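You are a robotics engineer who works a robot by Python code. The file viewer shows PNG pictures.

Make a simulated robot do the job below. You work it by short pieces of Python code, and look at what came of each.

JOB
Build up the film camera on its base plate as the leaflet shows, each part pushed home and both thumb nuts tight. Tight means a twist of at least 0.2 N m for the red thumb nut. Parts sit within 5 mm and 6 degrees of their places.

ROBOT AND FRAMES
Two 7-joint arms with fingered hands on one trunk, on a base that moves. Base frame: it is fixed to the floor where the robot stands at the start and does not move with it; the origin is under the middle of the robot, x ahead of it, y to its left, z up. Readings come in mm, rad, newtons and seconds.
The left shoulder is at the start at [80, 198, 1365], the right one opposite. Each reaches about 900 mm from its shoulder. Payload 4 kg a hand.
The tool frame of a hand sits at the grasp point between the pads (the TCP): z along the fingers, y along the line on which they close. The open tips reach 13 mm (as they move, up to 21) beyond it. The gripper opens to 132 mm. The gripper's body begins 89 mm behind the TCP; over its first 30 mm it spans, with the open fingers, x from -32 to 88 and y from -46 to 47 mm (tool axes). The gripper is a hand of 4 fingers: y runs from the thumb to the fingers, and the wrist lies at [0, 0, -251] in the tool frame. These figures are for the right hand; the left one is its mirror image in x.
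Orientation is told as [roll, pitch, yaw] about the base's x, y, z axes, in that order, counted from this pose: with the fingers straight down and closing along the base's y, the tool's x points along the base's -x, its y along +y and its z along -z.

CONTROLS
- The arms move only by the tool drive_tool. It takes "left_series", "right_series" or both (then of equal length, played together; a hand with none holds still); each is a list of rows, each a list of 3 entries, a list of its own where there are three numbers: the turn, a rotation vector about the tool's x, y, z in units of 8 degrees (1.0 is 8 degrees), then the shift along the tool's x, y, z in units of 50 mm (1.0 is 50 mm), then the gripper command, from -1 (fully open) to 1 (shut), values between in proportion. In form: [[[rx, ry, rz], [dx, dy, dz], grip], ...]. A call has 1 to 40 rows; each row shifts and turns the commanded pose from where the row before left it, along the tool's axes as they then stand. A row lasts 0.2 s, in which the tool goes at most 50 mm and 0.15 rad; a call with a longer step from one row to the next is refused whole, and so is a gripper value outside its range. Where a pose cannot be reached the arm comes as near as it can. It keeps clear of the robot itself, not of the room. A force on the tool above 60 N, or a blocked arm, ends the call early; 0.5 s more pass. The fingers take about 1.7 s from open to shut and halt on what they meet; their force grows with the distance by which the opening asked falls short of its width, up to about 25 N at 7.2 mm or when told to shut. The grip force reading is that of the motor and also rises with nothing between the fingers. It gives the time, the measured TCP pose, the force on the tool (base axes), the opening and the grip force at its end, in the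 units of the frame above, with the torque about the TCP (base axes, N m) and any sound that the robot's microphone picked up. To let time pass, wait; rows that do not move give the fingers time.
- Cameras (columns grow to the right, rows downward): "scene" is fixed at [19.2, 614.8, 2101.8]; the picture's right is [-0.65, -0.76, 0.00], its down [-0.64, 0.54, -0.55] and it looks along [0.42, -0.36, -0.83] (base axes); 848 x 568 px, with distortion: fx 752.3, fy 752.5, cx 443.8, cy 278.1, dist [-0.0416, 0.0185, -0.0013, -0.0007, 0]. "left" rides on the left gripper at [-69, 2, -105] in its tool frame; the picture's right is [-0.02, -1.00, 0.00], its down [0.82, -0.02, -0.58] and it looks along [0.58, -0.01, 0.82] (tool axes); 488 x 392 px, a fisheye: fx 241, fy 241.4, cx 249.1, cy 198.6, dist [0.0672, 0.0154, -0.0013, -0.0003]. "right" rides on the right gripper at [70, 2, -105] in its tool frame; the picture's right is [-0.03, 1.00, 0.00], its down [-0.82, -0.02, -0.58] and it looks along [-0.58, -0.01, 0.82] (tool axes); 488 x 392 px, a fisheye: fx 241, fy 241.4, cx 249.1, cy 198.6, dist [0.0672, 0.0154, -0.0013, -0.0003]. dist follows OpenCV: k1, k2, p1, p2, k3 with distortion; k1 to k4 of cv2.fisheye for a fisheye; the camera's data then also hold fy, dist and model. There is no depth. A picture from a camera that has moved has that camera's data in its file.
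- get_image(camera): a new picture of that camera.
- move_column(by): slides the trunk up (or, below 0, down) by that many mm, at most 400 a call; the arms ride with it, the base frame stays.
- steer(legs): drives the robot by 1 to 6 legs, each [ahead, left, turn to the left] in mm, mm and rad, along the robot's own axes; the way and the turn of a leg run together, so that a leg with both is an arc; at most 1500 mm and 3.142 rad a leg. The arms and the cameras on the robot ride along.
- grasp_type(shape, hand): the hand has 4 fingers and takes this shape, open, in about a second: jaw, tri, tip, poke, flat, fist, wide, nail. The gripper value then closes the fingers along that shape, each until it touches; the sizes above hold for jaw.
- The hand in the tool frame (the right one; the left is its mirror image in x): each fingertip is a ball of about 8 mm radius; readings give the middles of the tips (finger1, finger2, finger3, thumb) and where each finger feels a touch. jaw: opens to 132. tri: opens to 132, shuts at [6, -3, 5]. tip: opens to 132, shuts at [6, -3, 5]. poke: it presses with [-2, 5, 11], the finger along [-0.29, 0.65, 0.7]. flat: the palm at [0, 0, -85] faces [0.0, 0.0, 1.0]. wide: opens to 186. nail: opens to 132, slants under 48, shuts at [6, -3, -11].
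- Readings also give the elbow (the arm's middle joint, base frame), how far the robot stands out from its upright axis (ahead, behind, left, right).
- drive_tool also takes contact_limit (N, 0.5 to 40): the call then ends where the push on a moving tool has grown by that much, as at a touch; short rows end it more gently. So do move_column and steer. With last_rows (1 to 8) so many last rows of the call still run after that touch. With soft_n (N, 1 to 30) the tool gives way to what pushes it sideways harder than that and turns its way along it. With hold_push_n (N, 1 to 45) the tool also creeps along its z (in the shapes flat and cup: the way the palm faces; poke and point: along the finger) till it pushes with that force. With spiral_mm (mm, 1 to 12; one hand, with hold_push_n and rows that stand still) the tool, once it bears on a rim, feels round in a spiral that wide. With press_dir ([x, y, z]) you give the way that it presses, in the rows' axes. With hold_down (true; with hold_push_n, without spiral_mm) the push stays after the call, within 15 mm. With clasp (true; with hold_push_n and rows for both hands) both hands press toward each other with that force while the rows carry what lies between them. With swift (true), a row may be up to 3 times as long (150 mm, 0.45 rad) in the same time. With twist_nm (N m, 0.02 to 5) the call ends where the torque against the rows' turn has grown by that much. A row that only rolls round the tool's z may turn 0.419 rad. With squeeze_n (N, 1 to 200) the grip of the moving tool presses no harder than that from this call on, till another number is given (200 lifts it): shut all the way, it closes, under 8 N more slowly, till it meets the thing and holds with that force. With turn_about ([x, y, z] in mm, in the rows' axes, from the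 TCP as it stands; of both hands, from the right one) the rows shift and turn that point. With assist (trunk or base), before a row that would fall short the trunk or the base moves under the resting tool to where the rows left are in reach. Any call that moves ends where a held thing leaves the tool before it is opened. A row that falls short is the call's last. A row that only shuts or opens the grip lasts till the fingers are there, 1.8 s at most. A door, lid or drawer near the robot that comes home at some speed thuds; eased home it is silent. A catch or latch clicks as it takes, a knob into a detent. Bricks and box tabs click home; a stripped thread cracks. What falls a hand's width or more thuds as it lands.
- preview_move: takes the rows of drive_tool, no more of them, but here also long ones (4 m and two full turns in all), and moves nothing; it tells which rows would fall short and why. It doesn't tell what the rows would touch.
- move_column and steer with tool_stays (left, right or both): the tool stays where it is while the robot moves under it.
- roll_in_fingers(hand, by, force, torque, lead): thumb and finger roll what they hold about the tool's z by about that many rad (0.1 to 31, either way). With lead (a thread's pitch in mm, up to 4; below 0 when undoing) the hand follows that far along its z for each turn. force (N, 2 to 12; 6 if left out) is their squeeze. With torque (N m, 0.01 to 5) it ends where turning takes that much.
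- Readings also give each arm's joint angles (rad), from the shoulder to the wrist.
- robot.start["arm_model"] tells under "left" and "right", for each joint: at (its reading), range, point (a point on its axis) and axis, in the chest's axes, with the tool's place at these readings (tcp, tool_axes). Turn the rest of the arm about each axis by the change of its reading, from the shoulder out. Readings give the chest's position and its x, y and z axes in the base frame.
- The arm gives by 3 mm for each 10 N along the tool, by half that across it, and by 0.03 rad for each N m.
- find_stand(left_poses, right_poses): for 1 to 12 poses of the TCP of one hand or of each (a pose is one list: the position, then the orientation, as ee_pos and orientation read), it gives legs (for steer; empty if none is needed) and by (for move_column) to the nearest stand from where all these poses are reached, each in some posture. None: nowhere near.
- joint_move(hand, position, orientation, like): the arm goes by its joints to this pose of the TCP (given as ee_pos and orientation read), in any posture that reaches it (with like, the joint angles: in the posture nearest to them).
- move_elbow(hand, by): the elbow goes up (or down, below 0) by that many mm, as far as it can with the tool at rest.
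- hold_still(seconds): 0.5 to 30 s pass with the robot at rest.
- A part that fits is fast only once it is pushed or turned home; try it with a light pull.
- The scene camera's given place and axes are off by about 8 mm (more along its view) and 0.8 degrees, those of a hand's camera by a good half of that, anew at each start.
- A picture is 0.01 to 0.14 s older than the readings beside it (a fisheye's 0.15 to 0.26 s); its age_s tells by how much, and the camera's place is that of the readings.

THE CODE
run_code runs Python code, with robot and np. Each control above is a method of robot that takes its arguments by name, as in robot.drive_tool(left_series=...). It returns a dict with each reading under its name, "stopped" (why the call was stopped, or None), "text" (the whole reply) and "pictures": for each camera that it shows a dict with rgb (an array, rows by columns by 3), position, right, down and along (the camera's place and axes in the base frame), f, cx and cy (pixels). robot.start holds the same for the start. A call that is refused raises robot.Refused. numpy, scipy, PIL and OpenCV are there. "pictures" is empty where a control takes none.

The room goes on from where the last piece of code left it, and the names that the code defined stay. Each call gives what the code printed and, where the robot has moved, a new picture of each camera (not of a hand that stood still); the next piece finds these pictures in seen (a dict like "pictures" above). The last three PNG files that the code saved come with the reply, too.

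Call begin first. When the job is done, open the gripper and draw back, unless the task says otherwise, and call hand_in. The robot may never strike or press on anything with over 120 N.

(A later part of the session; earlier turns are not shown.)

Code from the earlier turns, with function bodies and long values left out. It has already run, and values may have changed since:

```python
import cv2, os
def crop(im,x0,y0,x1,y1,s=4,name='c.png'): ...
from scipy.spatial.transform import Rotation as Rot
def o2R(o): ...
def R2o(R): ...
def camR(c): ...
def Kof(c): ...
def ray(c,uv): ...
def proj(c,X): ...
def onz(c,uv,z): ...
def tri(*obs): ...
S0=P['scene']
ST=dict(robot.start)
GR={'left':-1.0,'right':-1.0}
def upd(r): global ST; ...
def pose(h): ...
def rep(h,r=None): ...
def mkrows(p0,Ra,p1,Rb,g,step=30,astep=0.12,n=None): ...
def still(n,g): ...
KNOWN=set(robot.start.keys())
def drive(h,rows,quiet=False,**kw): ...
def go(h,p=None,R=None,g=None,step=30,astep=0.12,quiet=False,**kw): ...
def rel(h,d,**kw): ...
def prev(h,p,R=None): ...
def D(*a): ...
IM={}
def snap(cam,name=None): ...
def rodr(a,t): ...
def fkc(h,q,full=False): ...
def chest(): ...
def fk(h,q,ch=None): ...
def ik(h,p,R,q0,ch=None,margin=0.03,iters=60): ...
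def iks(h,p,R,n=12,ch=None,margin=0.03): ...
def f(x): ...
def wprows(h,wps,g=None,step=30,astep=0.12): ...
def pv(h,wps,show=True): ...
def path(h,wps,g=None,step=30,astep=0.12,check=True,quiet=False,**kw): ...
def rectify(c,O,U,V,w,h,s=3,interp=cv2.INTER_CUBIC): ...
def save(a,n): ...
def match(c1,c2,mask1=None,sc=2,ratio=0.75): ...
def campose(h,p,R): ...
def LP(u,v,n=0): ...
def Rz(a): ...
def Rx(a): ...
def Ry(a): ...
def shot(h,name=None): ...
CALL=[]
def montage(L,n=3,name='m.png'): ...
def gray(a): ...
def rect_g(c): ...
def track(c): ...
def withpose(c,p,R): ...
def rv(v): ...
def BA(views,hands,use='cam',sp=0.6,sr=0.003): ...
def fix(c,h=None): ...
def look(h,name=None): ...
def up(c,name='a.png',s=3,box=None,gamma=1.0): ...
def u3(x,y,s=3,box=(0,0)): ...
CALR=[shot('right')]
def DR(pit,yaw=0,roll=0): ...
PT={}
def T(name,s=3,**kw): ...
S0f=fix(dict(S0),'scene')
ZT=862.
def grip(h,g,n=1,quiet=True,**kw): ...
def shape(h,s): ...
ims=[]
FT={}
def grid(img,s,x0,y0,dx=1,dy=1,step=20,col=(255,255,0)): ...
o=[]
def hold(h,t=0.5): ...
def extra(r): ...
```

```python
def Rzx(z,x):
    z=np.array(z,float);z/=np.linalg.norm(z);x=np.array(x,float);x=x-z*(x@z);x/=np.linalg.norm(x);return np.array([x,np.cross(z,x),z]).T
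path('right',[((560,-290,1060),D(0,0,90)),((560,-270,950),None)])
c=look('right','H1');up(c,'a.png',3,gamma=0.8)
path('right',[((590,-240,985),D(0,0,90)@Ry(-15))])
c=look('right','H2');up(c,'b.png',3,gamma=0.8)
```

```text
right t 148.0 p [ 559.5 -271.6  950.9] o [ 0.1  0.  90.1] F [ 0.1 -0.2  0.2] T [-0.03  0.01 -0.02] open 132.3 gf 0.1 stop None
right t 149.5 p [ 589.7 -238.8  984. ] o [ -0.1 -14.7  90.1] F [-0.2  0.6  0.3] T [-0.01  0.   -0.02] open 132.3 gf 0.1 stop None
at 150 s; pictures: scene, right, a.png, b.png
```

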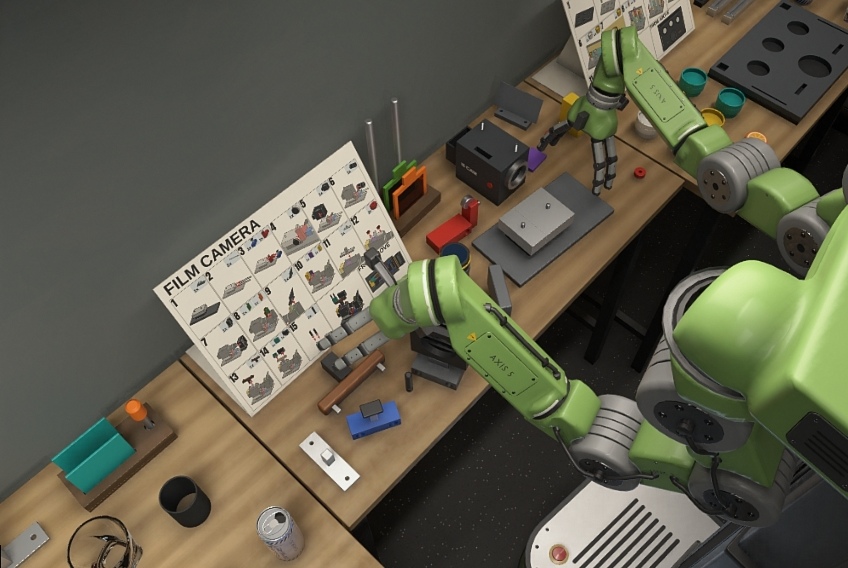

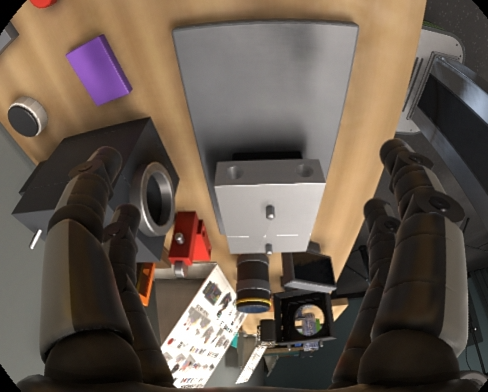

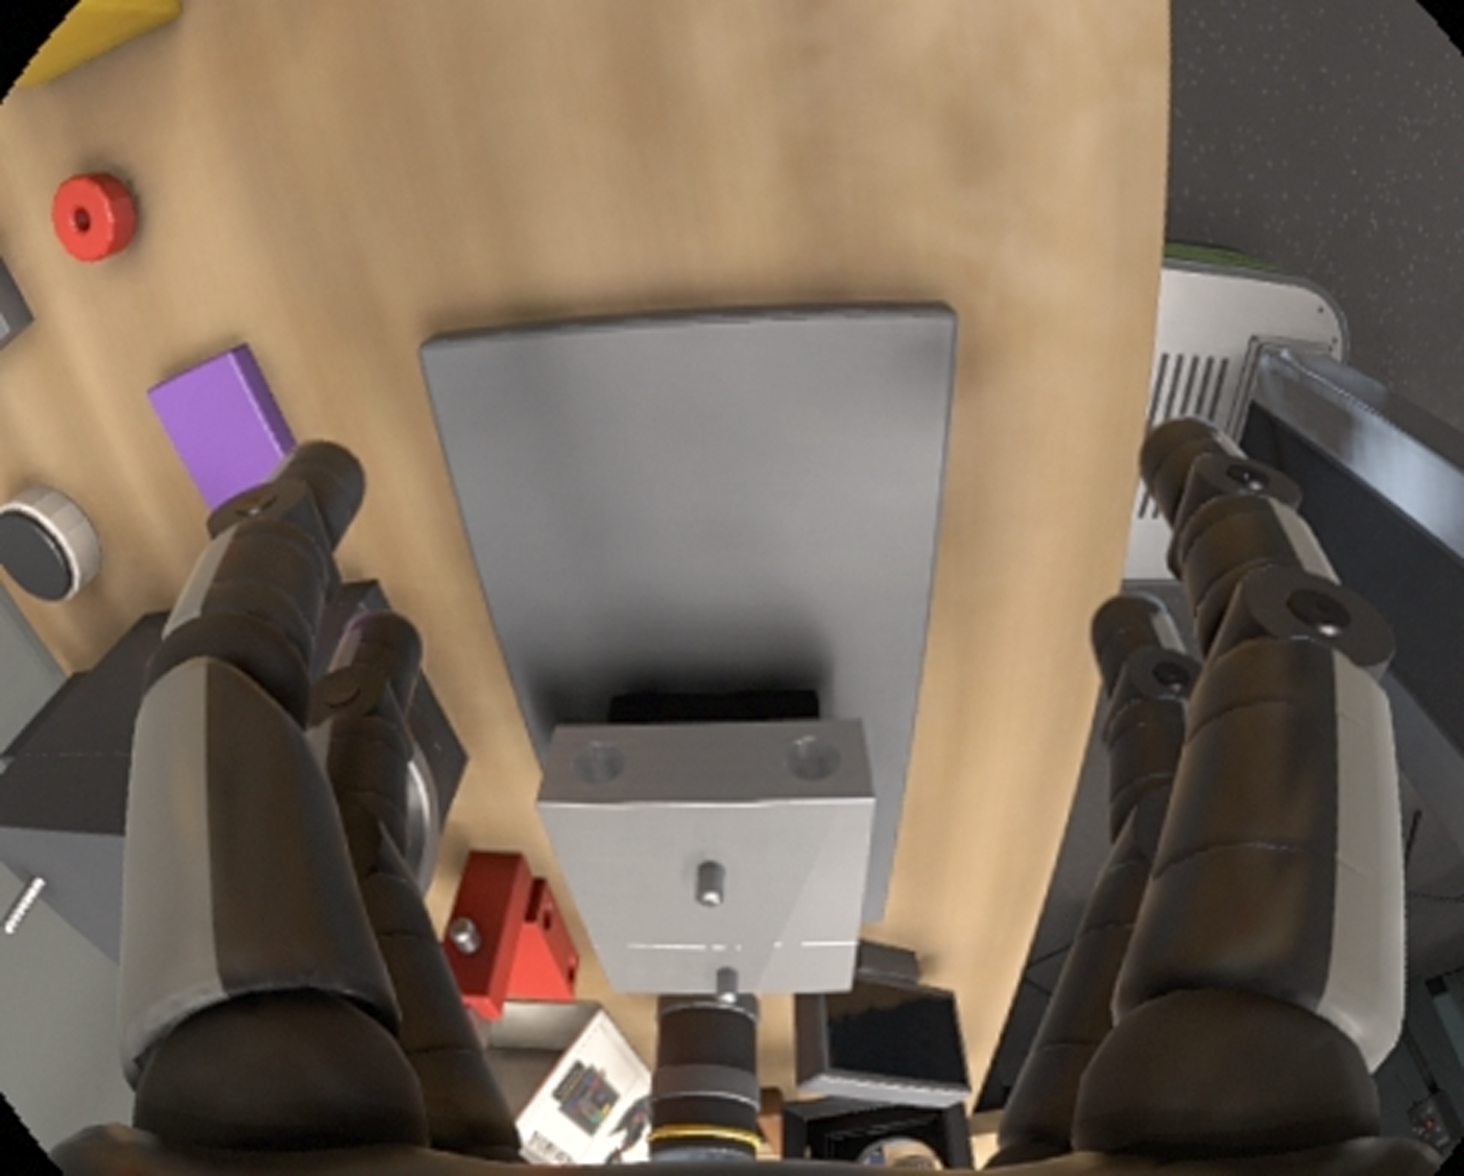

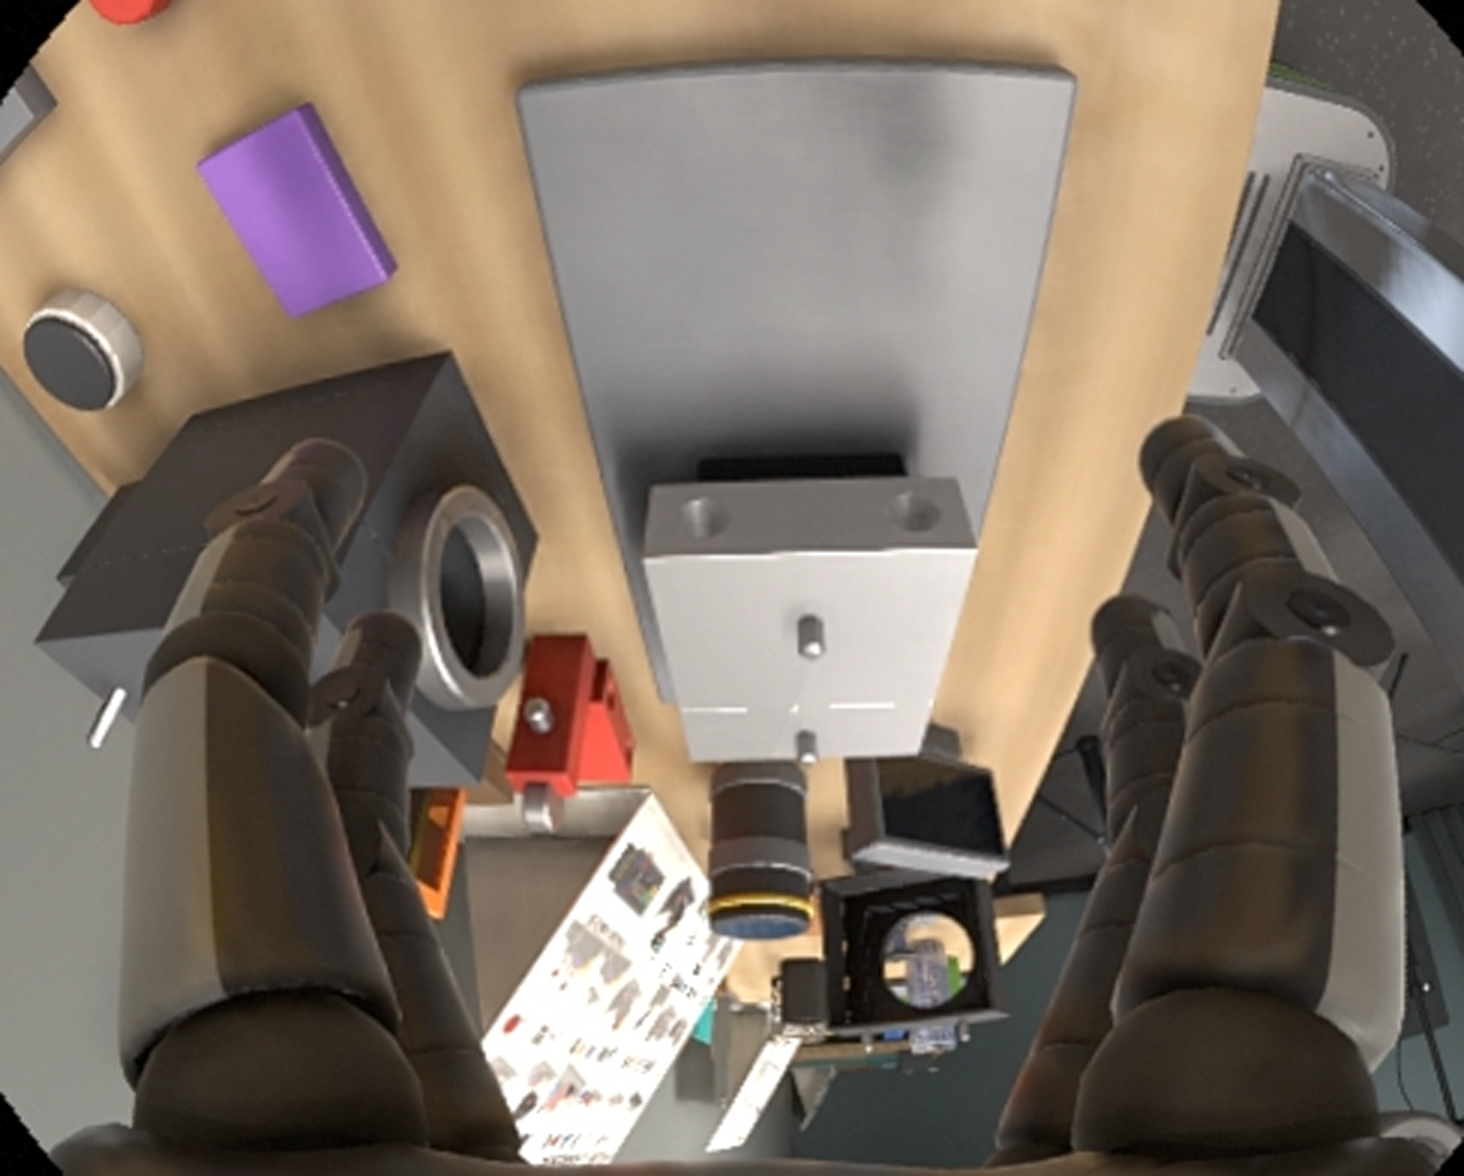

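```python
T('bkFR',SR0=(1100,630),SR1=(746,585),SR2=(377,563),H1=(537,803),H2=(643,557));T('bkNR',SR0=(1067,833),SR1=(753,809),SR2=(399,779),H1=(874,797),H2=(976,548))
T('bkFL',SR0=(833,595),SR1=(460,597),SL2=(1140,337),H1=(613,991),H2=(691,759));T('bkNL',SR0=(804,808),SR1=(472,809),SL2=(1167,533),H1=(852,990),H2=(919,754))
T('pin1',SR0=(867,714),SR1=(499,709),H1=(729,994),H2=(807,757));T('pin2',SR0=(1031,731),SR1=(673,707),SR2=(312,680),H1=(711,897),H2=(811,649))
T('bkFRb',SR2=(412,560),H1=(555,726),H2=(651,487));T('bkNRb',SR2=(427,757),H1=(861,720),H2=(956,478))
T('holeF',SR2=(395,596),H1=(599,764),H2=(704,518));T('holeN',SR2=(409,738),H1=(814,758),H2=(914,513))
T('plFR',SR0=(1229,607),SR1=(969,531),SR2=(657,496),H1=(420,350),H2=(518,98));T('plNR',SR0=(1190,849),SR1=(976,806),SR2=(670,786),H1=(956,317),H2=(1075,80))
for a_,b_ in(('bkFL','bkFR'),('bkNL','bkNR'),('plFL','plFR'),('plNL','plNR'),('pin1','pin2')):
    d=PT[b_]-PT[a_];print(np.degrees(np.arctan2(d[0],-d[1])),np.linalg.norm(d))
for a_,b_ in(('bkNL','bkFL'),('bkNR','bkFR'),('plNR','plFR'),('holeN','holeF')):
    d=PT[b_]-PT[a_];print(np.degrees(np.arctan2(d[1],d[0])),np.linalg.norm(d))
# rods
path('right',[((590,-240,1080),D(0,0,90)),((600,-150,1120),DR(-35,0)),((660,-20,1110),DR(-65,7))])
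c=look('right','RD1');up(c,'a.png',3)
path('right',[((660,80,1100),DR(-65,7))])
c=look('right','RD2');up(c,'b.png',3)
```

```text
bkFR [ 620.9 -184.6  928.9] e 1.0
bkNR [ 529.7 -186.1  929.2] e 1.2
bkFL [618.8 -63.9 928.8] e 1.0
bkNL [527.4 -66.1 930.1] e 1.4
pin1 [572.7 -84.4 938.8] e 0.6
pin2 [ 574.5 -155.5  939.7] e 1.0
bkFRb [ 621.1 -186.5  901.9] e 0.7
bkNRb [ 530.3 -185.7  900. ] e 1.6
holeF [ 605.8 -183.5  913.5] e 1.6
holeN [ 544.7 -185.7  914.8] e 0.7
plFR [ 645.7 -292.4  871.3] e 1.0
plNR [ 508.8 -295.   872.5] e 1.4
0.9906257058983721 120.72421702297669
1.0706572973155315 119.95536779794588
1.069312604440401 276.3817018684274
0.6746340065809779 276.70924636073187
1.4511683443056484 71.12468782405819
1.3817478199061166 91.4184076834633
0.8974622827837972 91.23944420211537
1.1042374460877782 136.8480972089708
1.9755989741858813 61.10793060226838
right t 155.2 p [ 658.2  -18.7 1107.5] o [  -0.2   64.6 -172.9] F [-0.5  0.   0.2] T [ 0.01 -0.02  0.01] open 132.3 gf 0.1 stop None
right t 157.0 p [ 662.2   80.6 1101.6] o [   0.4   65.3 -172.9] F [-0.1 -0.5  0. ] T [-0.01 -0.01  0.01] open 132.3 gf 0.1 stop None
at 158 s; pictures: scene, right, a.png, b.png
```

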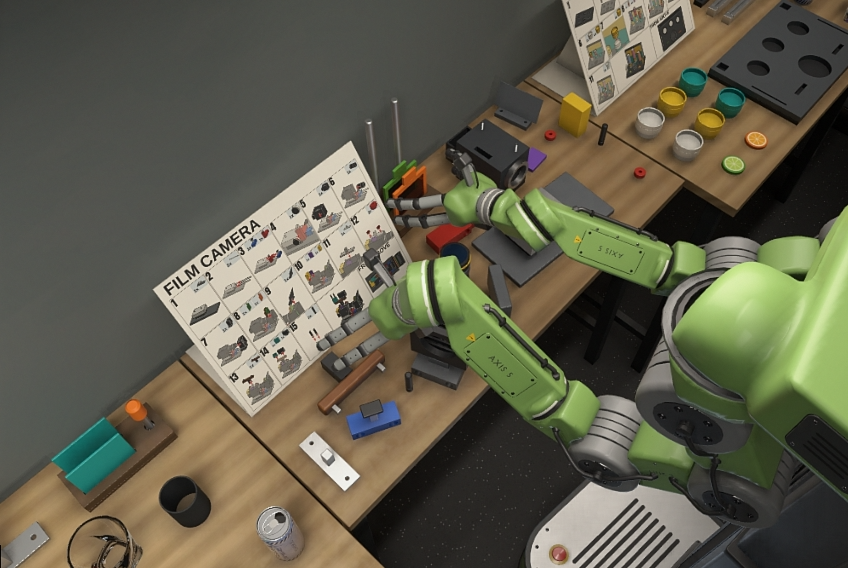

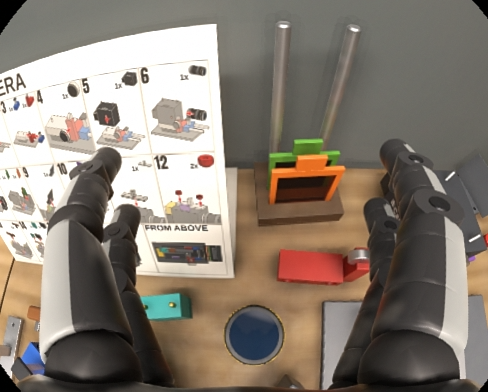

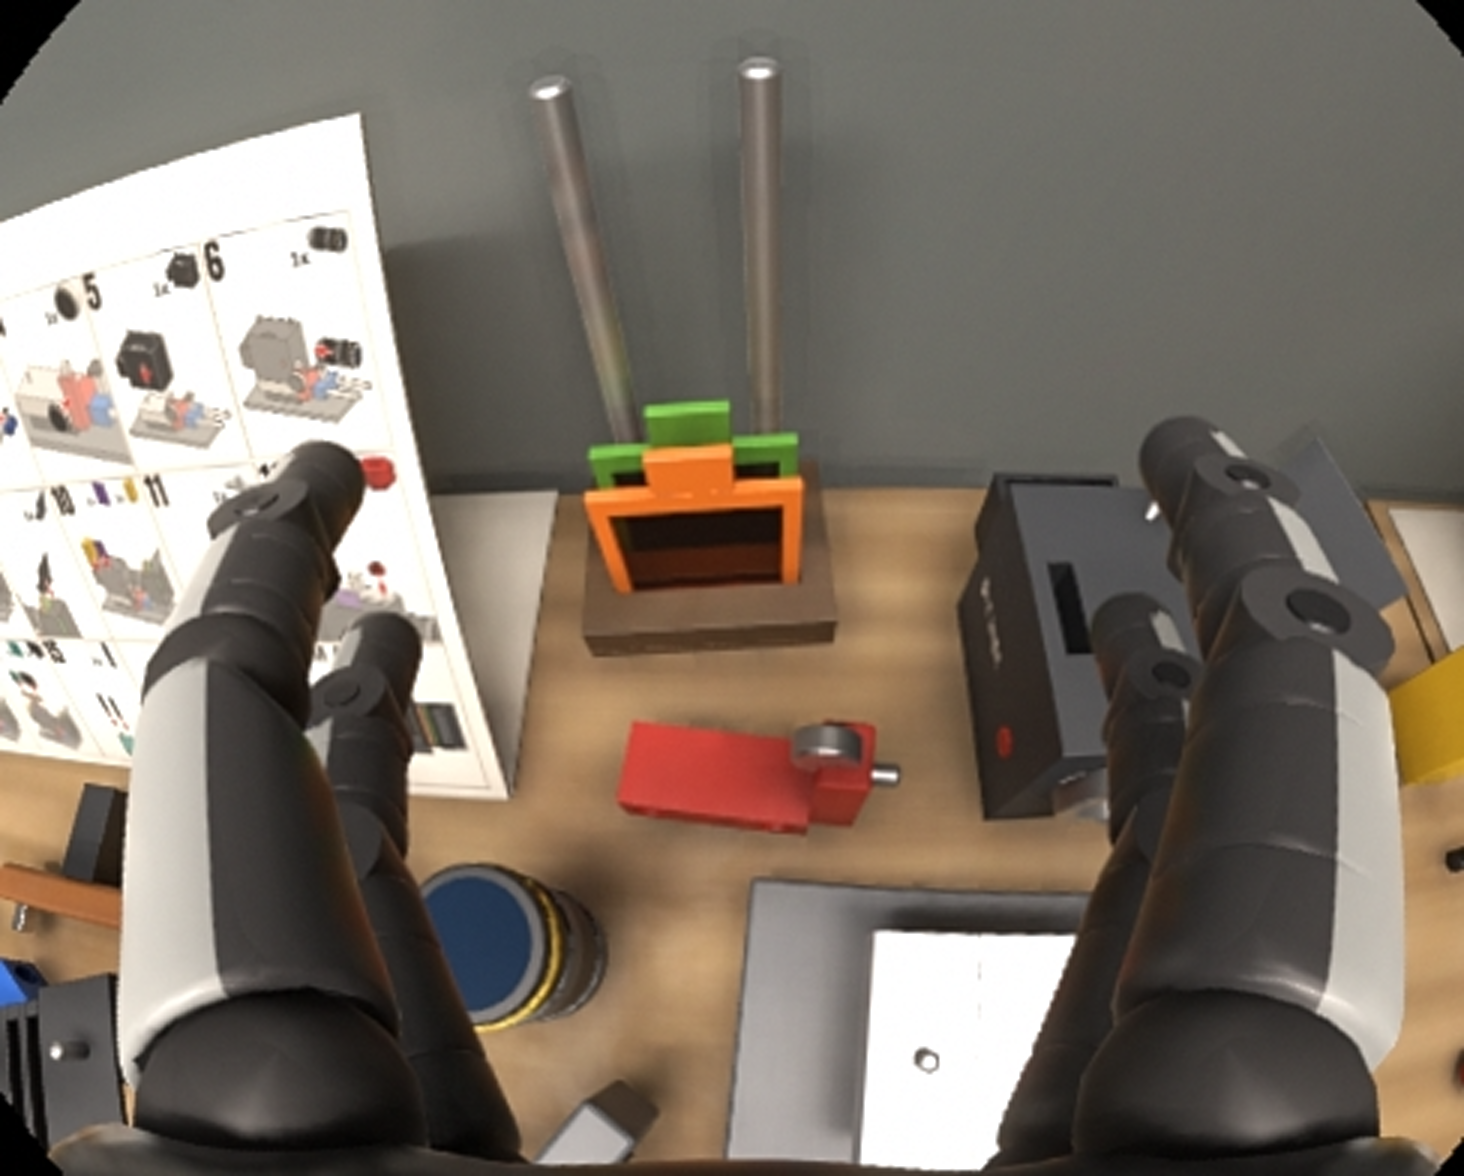

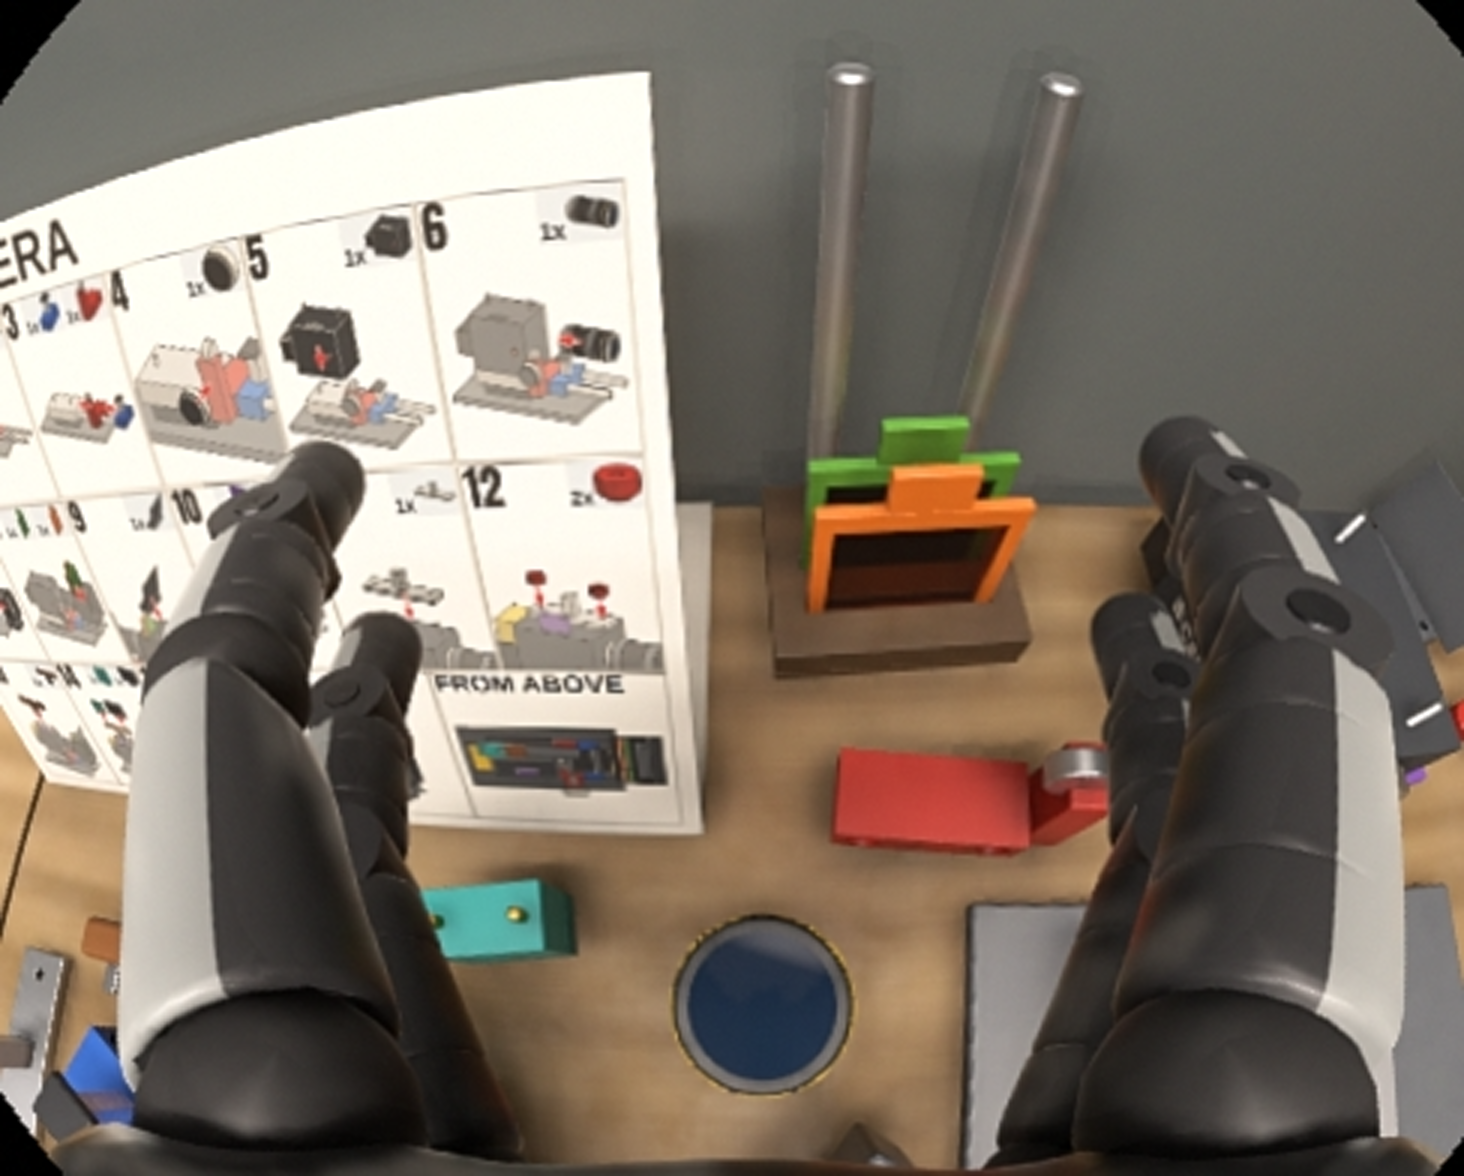

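```python
T('rodL',RD1=(550,87),RD2=(850,73),Rq=(453.5*3+1,27*3+1),S0=(369*3+1,121*3+1));T('rodR',RD1=(759,68),RD2=(1062,84),S0=(394.5*3+1,100*3+1))
T('leafTR',RD1=(359,114),RD2=(650,72))
print('wall',onz(IM['RD1'],u3(900,488),ZT),onz(IM['RD1'],u3(570,490),ZT),onz(IM['SR1'],u3(1100,90),ZT))
def draw(c,segs,name=None,s=3,box=None,gamma=0.8,col=(0,255,0),pts=None):
    a=np.ascontiguousarray(up(c,None,s,box,gamma));o=np.array(box[:2] if box else (0,0))
    for sg in segs:
        sg=np.array(sg,float)
        if len(sg)==2: sg=np.linspace(sg[0],sg[1],12)
        uv=(proj(c,sg)-o+.5)*s-.5
        cv2.polylines(a,[np.int32(np.round(uv*8))],False,col,1,cv2.LINE_AA,3)
    if pts is not None:
        for q in (proj(c,np.array(pts,float).reshape(-1,3))-o+.5)*s-.5: cv2.circle(a,tuple(np.int32(np.round(q*8)).tolist()),16,(255,0,255),-1,cv2.LINE_AA,3)
    if name: save(a,name)
    return a
def circ(cn,ax,r,n=36):
    ax=np.array(ax,float)/np.linalg.norm(ax);u=np.cross(ax,[0.3,0.5,0.81]);u/=np.linalg.norm(u);v=np.cross(ax,u);t=np.linspace(0,2*np.pi,n+1)[:,None]
    return np.array(cn)+r*(np.cos(t)*u+np.sin(t)*v)
def cyl(c,a,b,r):
    a=np.array(a,float);b=np.array(b,float);ax=b-a;n=np.cross(ax,a-c['position']);n*=r/np.linalg.norm(n)
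    return [circ(a,ax,r),circ(b,ax,r),[a+n,b+n],[a-n,b-n]]
def boxs(o,R,lo,hi):
    import itertools
    V=[np.array(o)+R@np.array([(lo,hi)[i][k] for k,i in enumerate(b)]) for b in itertools.product((0,1),repeat=3)]
    return [[V[i],V[j]] for i in range(8) for j in range(i+1,8) if bin(i^j).count('1')==1]
o=[]
for k,bx in(('RD1',(160,10,300,170)),('RD2',(240,10,380,170))):
    c=IM[k];o.append(draw(c,cyl(c,PT['rodL'],PT['rodL']-[0,0,240],7.5)+cyl(c,PT['rodR'],PT['rodR']-[0,0,240],7.5),s=5,box=bx))
montage(o,2)
```

```text
rodL [ 836.9   68.1 1116.5] e 0.7
rodR [ 847.5   -0.6 1116.7] e 0.5
leafTR [ 812.6  125.4 1125.2] e 0.2
wall [875.34 -78.73 862.  ] [856.39 123.7  862.  ] [ 910.58 -398.59  862.  ]
at 158 s; pictures: m.png
```

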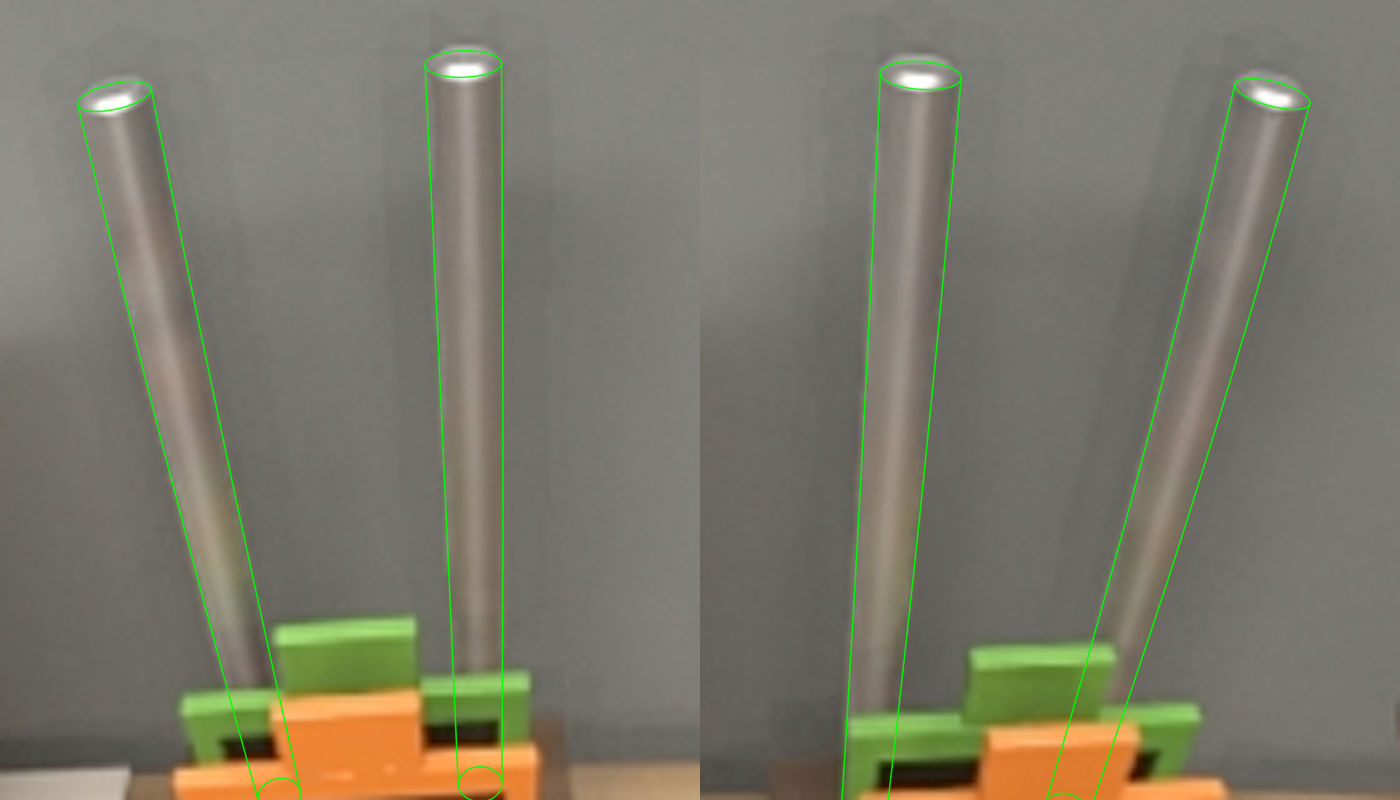

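```python
def gv(w): return float(np.clip(1-2*w/132.,-1,1))
Rg=DR(-90,10);tg=np.array([847.5,-0.6,1068])-Rg[:,2]*4.5
path('right',[((660,0,1110),DR(-70,8)),(tg-Rg[:,2]*70,Rg)],g=gv(40))
print(ST['right_joint angles'],ST['right_elbow'])
go('right',tg-Rg[:,2]*28,Rg,step=15)
c=look('right');draw(c,cyl(c,PT['rodR'],PT['rodR']-[0,0,240],7.5),'a.png',3,pts=c['tp']+np.array(ST['right_fingertips'])@c['tR'].T)
```

```text
right t 160.5 p [ 775.8  -14.2 1066.7] o [-162.4   89.7   27.6] F [-0.9  0.7 -0.2] T [-0.02 -0.01  0.  ] open 40.1 gf 0.1 stop None
[-0.302, 0.414, -0.026, 1.105, 0.962, 0.175, 0.529] [238.4, -148.9, 1125.6]
right t 161.7 p [ 812.2   -5.1 1068.6] o [ 75.2  89.7 -94.6] F [ 0.1  0.2 -0.1] T [0.   0.01 0.  ] open 40.4 gf 0.1 stop None
at 162 s; pictures: scene, right, a.png
```

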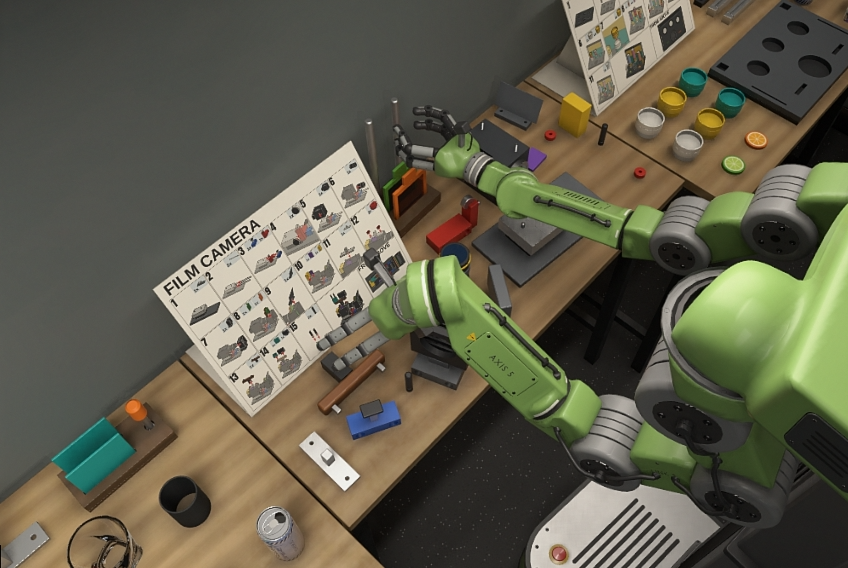

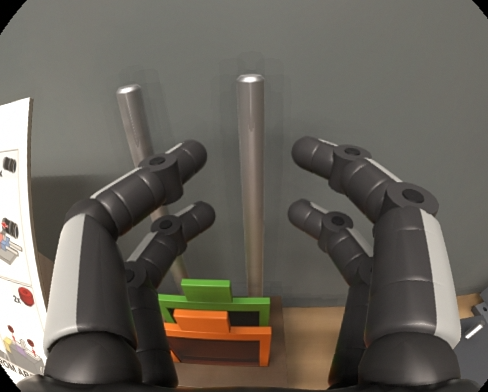

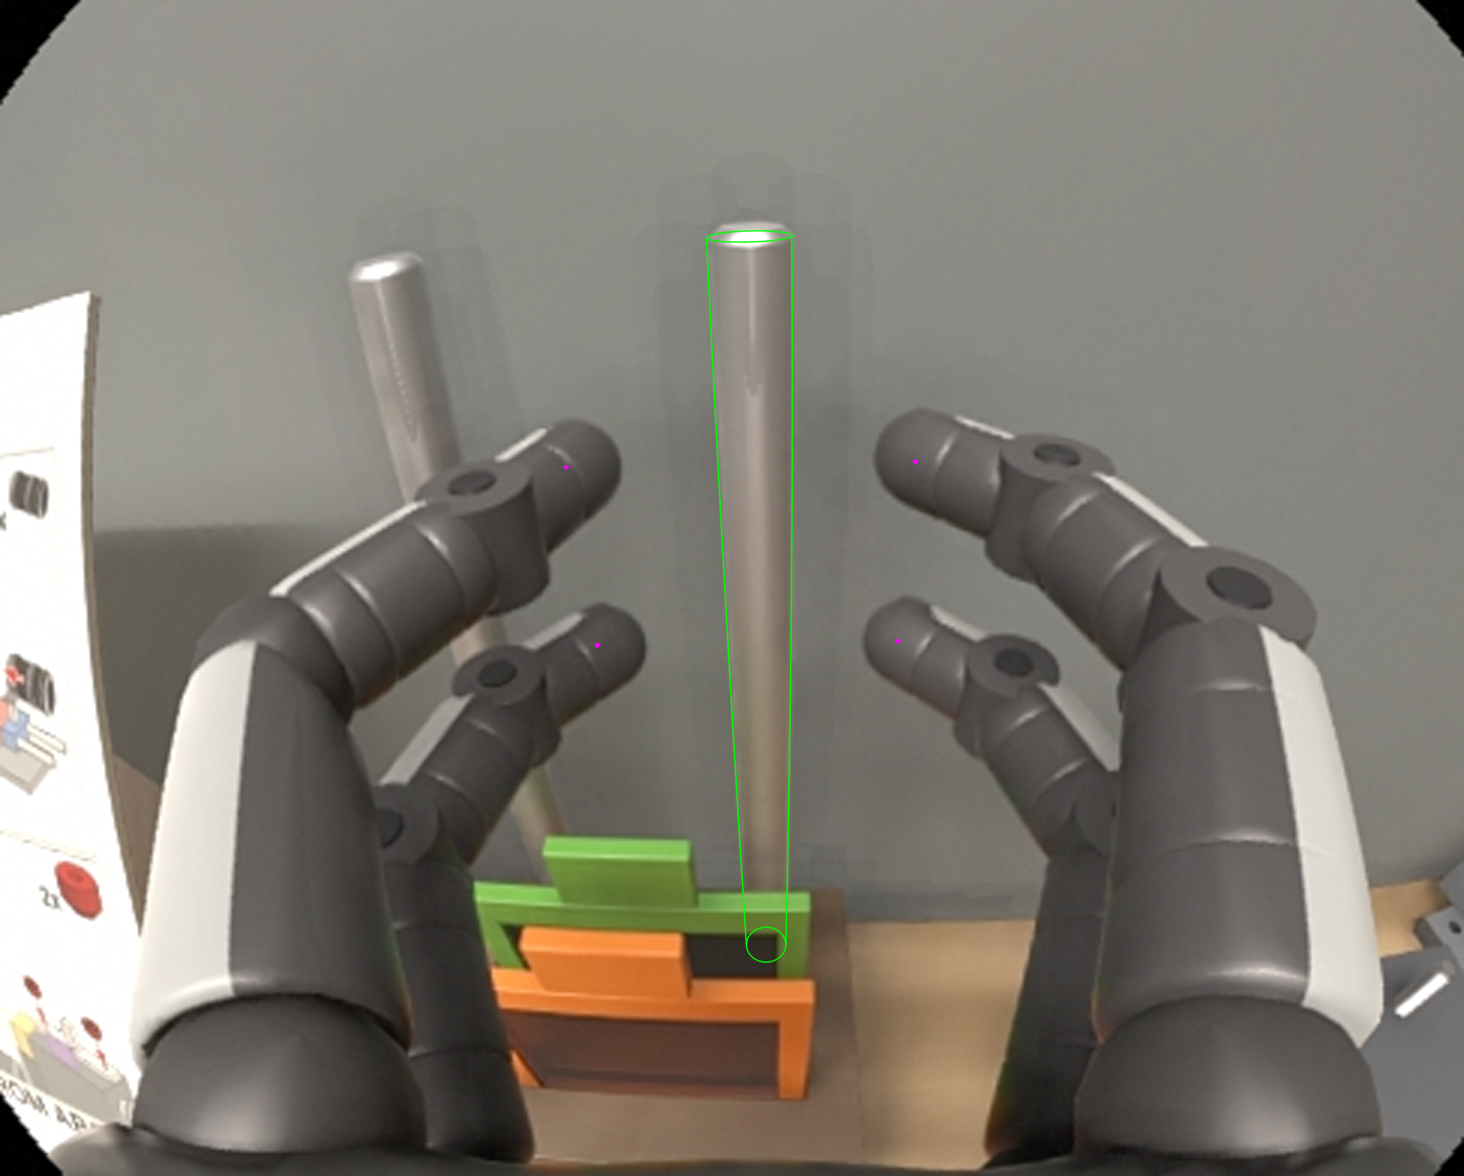

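```python
MT={}
for h,V in(('left',CALL),('right',CALR)):
    A=np.array([c['tR'].T@((c['raw'][0] if 'raw' in c else c['position'])-c['tp']) for c in V]);B=Rot.from_matrix([c['tR'].T@(c['raw'][1] if 'raw' in c else camR(c)) for c in V])
    MT[h]=(A.mean(0),B.mean().as_matrix());print(h,A.mean(0),A.std(0),np.degrees((B*B.mean().inv()).as_rotvec().std(0)))
def ctool(c):
    p,R=c['raw'];Rt=R@MT[c['hand']][1].T;return p-Rt@MT[c['hand']][0],Rt
def integ(p,R,rows):
    for r_,d_,g_ in rows:
        p=p+R@np.array(d_)*50;R=R@rv(np.array(r_)*np.radians(8))
    return p,R
p,R=pose('right');E=[]
for d in ([0,0,-10],[0,10,0],[0,0,-20],[10,0,0],[0,-20,0],[0,0,-3],[-10,10,0],[0,0,10],[0,0,3],[0,0,10],[0,0,10]):
    rows=[[[0,0,0],(np.array(d)/50).tolist(),GR['right']]]
    r=drive('right',rows,quiet=True);p,R=integ(p,R,rows);c=look('right');pc,Rc=ctool(c)
    E.append(np.r_[c['tp']-p,pc-p,np.degrees(Rot.from_matrix(c['tR']@R.T).as_rotvec()),np.degrees(Rot.from_matrix(Rc@R.T).as_rotvec())])
E=np.array(E);print(E);print(E.mean(0),E.std(0))
```

```text
left [ -69.58    1.58 -104.54] [0.44 0.89 0.88] [0.13 0.06 0.07]
right [  69.67    2.31 -105.21] [1.05 0.69 0.56] [0.07 0.1  0.07]
[[ 1.55 -1.95 -0.02  1.68 -2.64  0.14  0.06 -0.01 -0.06 -0.1   0.09 -0.09]
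 [ 0.8  -2.81  0.05  1.52 -1.22  1.93 -0.11  0.04  0.11 -0.13 -0.1   0.03]
 [ 1.69 -2.91  1.32  0.22 -3.88  1.77 -0.12  0.   -0.06 -0.07  0.15  0.01]
 [ 1.28 -2.25  1.12  0.38 -2.22  1.37 -0.06  0.   -0.17 -0.06  0.04 -0.11]
 [ 1.37 -2.74  1.18  0.64 -3.17  1.39 -0.22  0.06 -0.06 -0.22  0.03  0.03]
 [ 2.53 -2.32  0.48  1.09 -2.96  0.96 -0.05  0.02  0.06 -0.14  0.07 -0.09]
 [ 0.39 -1.44  1.24  0.86 -1.52  1.6  -0.11  0.04  0.11 -0.01  0.05 -0.04]
 [ 1.15 -3.18  2.06  0.78 -2.2   2.06 -0.05  0.02 -0.   -0.08  0.07 -0.01]
 [-0.61 -2.61  1.47 -0.39 -3.37  1.22 -0.11  0.05 -0.06 -0.1   0.09 -0.02]
 [ 1.65 -3.85  1.88  0.48 -4.58 -0.3  -0.11  0.04  0.06 -0.18  0.09 -0.11]
 [ 0.1  -2.7   0.8   1.58 -2.81  0.1  -0.11  0.04  0.11 -0.1   0.12 -0.05]]
[ 1.08 -2.61  1.05  0.8  -2.78  1.11 -0.09  0.03  0.01 -0.11  0.06 -0.04] [0.83 0.61 0.64 0.61 0.94 0.76 0.06 0.02 0.09 0.06 0.06 0.05]
at 176 s; pictures: scene
```

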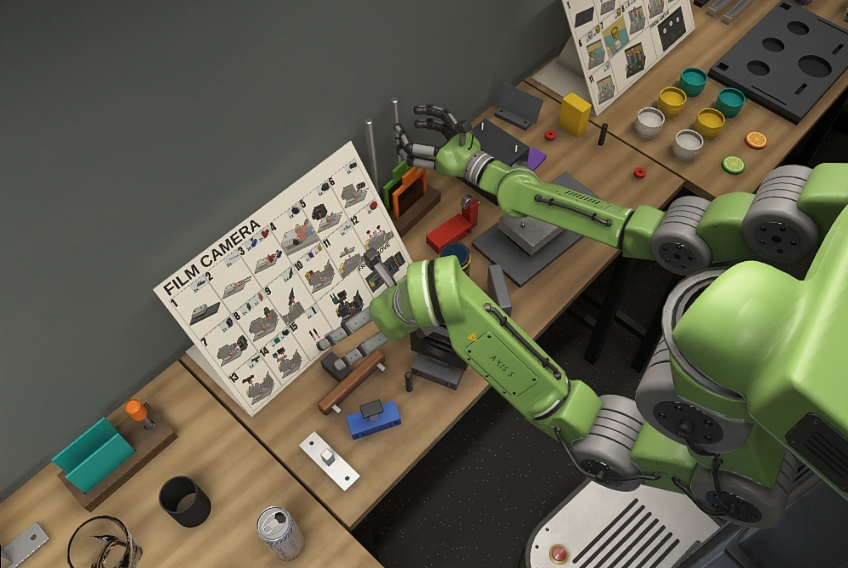

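```python
def rawpose(h): return np.array(ST[h+'_ee_pos'],float),o2R(ST[h+'_orientation'])
EST={}
def reset(h):
    p,R=rawpose(h);EST[h]=dict(p=p,R=R,vp=0.56,vr=0.08**2)
def meas(h,p,R,gate=True):
    e=EST[h];d=p-e['p'];w=np.degrees(Rot.from_matrix(R@e['R'].T).as_rotvec())
    if gate and (d@d)>16*(e['vp']+0.56): e['vp']+=d@d/3
    if gate and (w@w)>16*(e['vr']+0.0064): e['vr']+=w@w/3
    k=e['vp']/(e['vp']+0.56);e['p']=e['p']+k*d;e['vp']*=1-k
    k=e['vr']/(e['vr']+0.0064);e['R']=rv(np.radians(k*w))@e['R'];e['vr']*=1-k
def pose(h): return EST[h]['p'].copy(),EST[h]['R'].copy()
reset('left');reset('right')
EST['right']=dict(p=p+(E.mean(0)[:3]+E.mean(0)[3:6])/2,R=rv(np.radians((E.mean(0)[6:9]+E.mean(0)[9:])/2))@R,vp=0.05,vr=0.03**2)
def rep(h,r=None):
    p,R=pose(h)
    print(h,'t',ST['t'],'p',np.round(p,1),'z',np.round(R[:,2],3).tolist(),'x',np.round(R[:,0],3).tolist(),'F',np.array(ST[h+'_force']),'T',np.array(ST[h+'_wrist_torque']),'open',ST[h+'_opening'],'gf',ST[h+'_grasp_force'],'stop',ST.get('stopped'))
LAST=None
def drive(h,rows,quiet=False,**kw):
    global LAST
    for i in range(0,len(rows),40):
        rr=rows[i:i+40];F0=np.array(ST[h+'_force'])
        r=LAST=upd(robot.drive_tool(**{h+'_series':rr},**kw));GR[h]=rr[-1][2]
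        e=EST[h];p,R=integ(e['p'],e['R'],rr);dist=sum(np.linalg.norm(k[1]) for k in rr)*50;ang=sum(np.linalg.norm(k[0]) for k in rr)*8
        dF=np.linalg.norm(np.array(ST[h+'_force'])-F0)
        e['p'],e['R']=p,R;e['vp']+=0.01+(0.0015*dist)**2+(0.004*ang)**2+(0.25*max(0,dF-1.5))**2;e['vr']+=0.015**2+(0.001*ang)**2+(0.05*max(0,dF-1.5))**2
        if r['stopped'] or 'out of reach' in r['text'] or any(k in kw for k in('hold_push_n','soft_n','turn_about','assist')) or 'ended' in r['text']: e['vp']+=100;e['vr']+=10
        meas(h,*rawpose(h))
        extra(r)
        if r['stopped']: break
    if not quiet: rep(h)
    return r
def setcam(c,p,R):
    h=c['hand'];c['tp'],c['tR']=p,R;c['raw']=(p+R@MT[h][0],R@MT[h][1]);return fix(c)
def look(h,name=None):
    if h=='scene': c=snap('scene',name);c['hand']='scene';return fix(c)
    hold(h);c=snap(h,name);c['hand']=h;c['raw']=(c['position'].copy(),camR(c));meas(h,*ctool(c))
    c['tips']=np.array(ST[h+'_fingertips']);return setcam(c,*pose(h))
def touch(h): return {k:v for k,v in LAST.items() if k.startswith(h) and 'touch' in k}
go('right',tg,Rg,step=8,contact_limit=4)
grip('right',1,n=2,quiet=False);print(LAST['text'])
c=look('right');up(c,'a.png',2)
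```

```text
right t 177.9 p [ 843.1   -1.3 1067.9] z [0.986, 0.167, 0.001] x [-0.0, -0.003, 1.0] F [0.  0.6 0.6] T [-0.01  0.02 -0.03] open 40.4 gf 0.1 stop None
   >> right_touch: [[17.6, 6.8, 5.8], [-17.6, 7.0, 4.9], [-18.2, -7.6, 5.0], [17.4, -8.0, 5.4]]
right t 179.8 p [ 843.1   -1.2 1067.9] z [0.986, 0.167, 0.001] x [-0.0, -0.002, 1.0] F [ 1.1 -0.3  0.2] T [0.01 0.   0.  ] open 12.2 gf 25.4 stop None
t: 179.8
left_ee_pos: [501.2, 302.7, 1119.0]
left_orientation: [-0.001, -0.522, 0.01]
left_force: [0.4, -0.4, 0.2]
left_mean force: [-0.01, -0.06, 0.29]
left_wrist_torque: [0.03, 0.0, -0.02]
left_opening: 185.3
left_grasp_force: 0.1
left_shape: wide
left_fingertips: [[-18.1, 101.8, -12.3], [18.0, 101.7, -12.5], [17.7, -101.5, -12.3], [-18.1, -101.5, -13.5]]
left_joint angles: [0.339, -0.578, 1.307, 1.506, 0.911, -2.15, 2.058]
left_elbow: [124.3, 213.8, 1182.1]
right_ee_pos: [843.0, -0.5, 1067.5]
right_orientation: [-1.936, 1.57, 1.374]
right_force: [1.1, -0.3, 0.2]
right_mean force: [0.08, -0.14, 0.17]
right_wrist_torque: [0.01, 0.0, 0.0]
right_opening: 12.2
right_grasp_force: 25.4
right_shape: jaw
right_fingertips: [[18.0, 12.0, 5.2], [-18.4, 11.9, 3.9], [-17.9, -12.0, 5.2], [18.3, -12.3, 3.6]]
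right_touch: [[17.6, 6.8, 5.8], [-17.6, 7.0, 4.9], [-18.2, -7.6, 5.0], [17.4, -8.0, 5.4]]
right_joint angles: [-0.29, 0.862, -0.22, 0.607, 0.265, 0.4, 1.126]
right_elbow: [328.7, -125.5, 1198.0]
right joints allow a turn about the tool's z of: [1.745, -4.189]
trunk travel left (down, up): [-831.0, 9.0]
robot x, y, heading: [-3.8, 2.5, -0.002]
stands out: [861.0, 275.0, 416.0, 281.0]
chest position: [3.2, 0.8, 1421.6]
chest axes: [[1.0, 0.0, -0.0025], [0.0, 1.0, -0.0007], [0.0025, 0.0007, 1.0]]
at 180 s; pictures: scene, right, a.png
```

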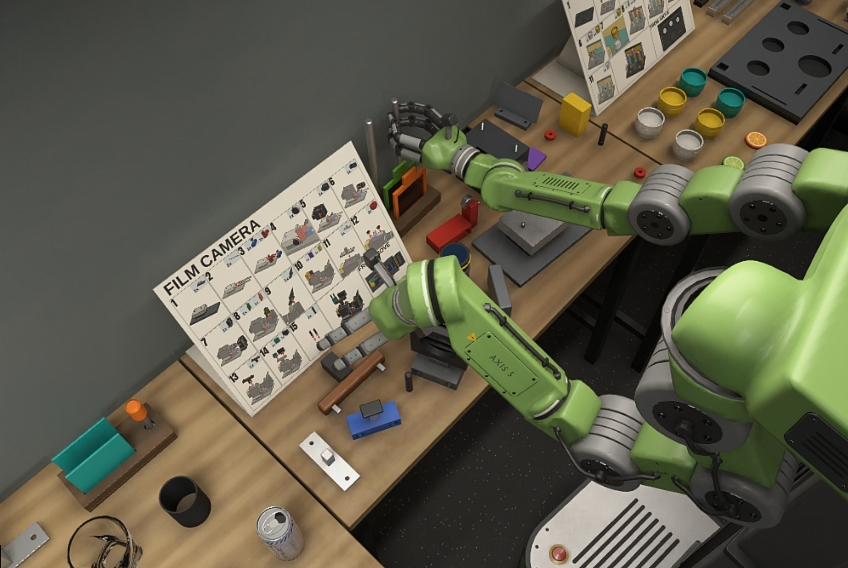

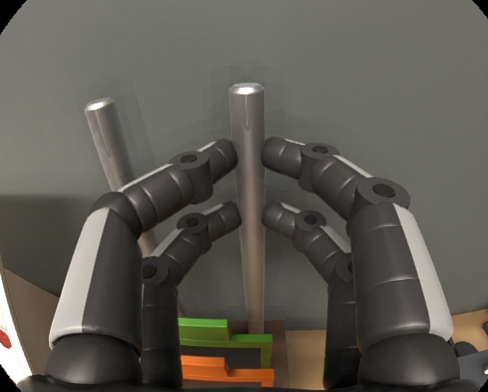

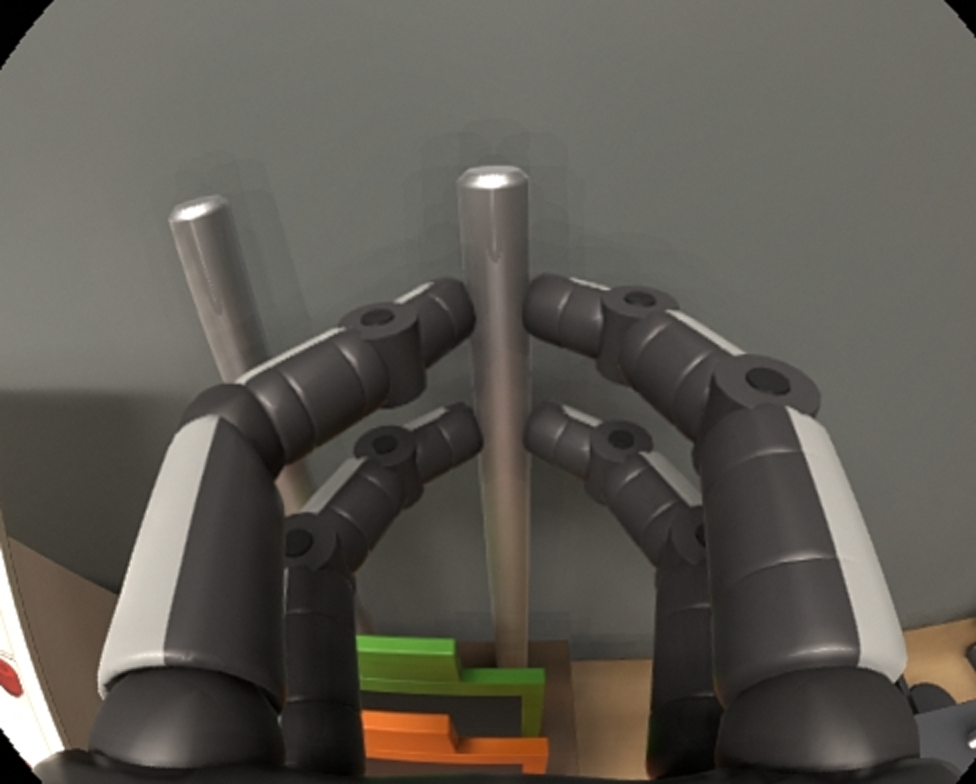

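```python
rel('right',[0,0,40],step=6,contact_limit=8)
if not ST['stopped']:
    path('right',[(pose('right')[0]+[0,0,115],None)])
    c=look('right','rodh');up(c,'a.png',3)
```

```text
>> right_touch: [[18.3, 6.4, 6.3], [-17.9, 7.1, 5.5], [-18.0, -7.1, 5.1], [17.5, -8.6, 4.5]]
right t 182.4 p [ 843.    -1.3 1107.8] z [0.986, 0.168, 0.001] x [-0.0, -0.002, 1.0] F [ 0.3  0.1 -1. ] T [ 0.01  0.   -0.01] open 12.2 gf 25.1 stop None
   >> right_touch: [[17.9, 6.5, 5.7], [-17.8, 7.3, 5.1], [-17.5, -6.9, 4.8], [18.2, -7.5, 5.1]]
right t 183.7 p [ 843.1   -1.5 1223.1] z [0.986, 0.168, -0.0] x [0.0, -0.002, 1.0] F [ 0.6  0.4 -1.2] T [-0.01  0.    0.01] open 12.2 gf 25.2 stop None
at 184 s; pictures: scene, right, a.png
```

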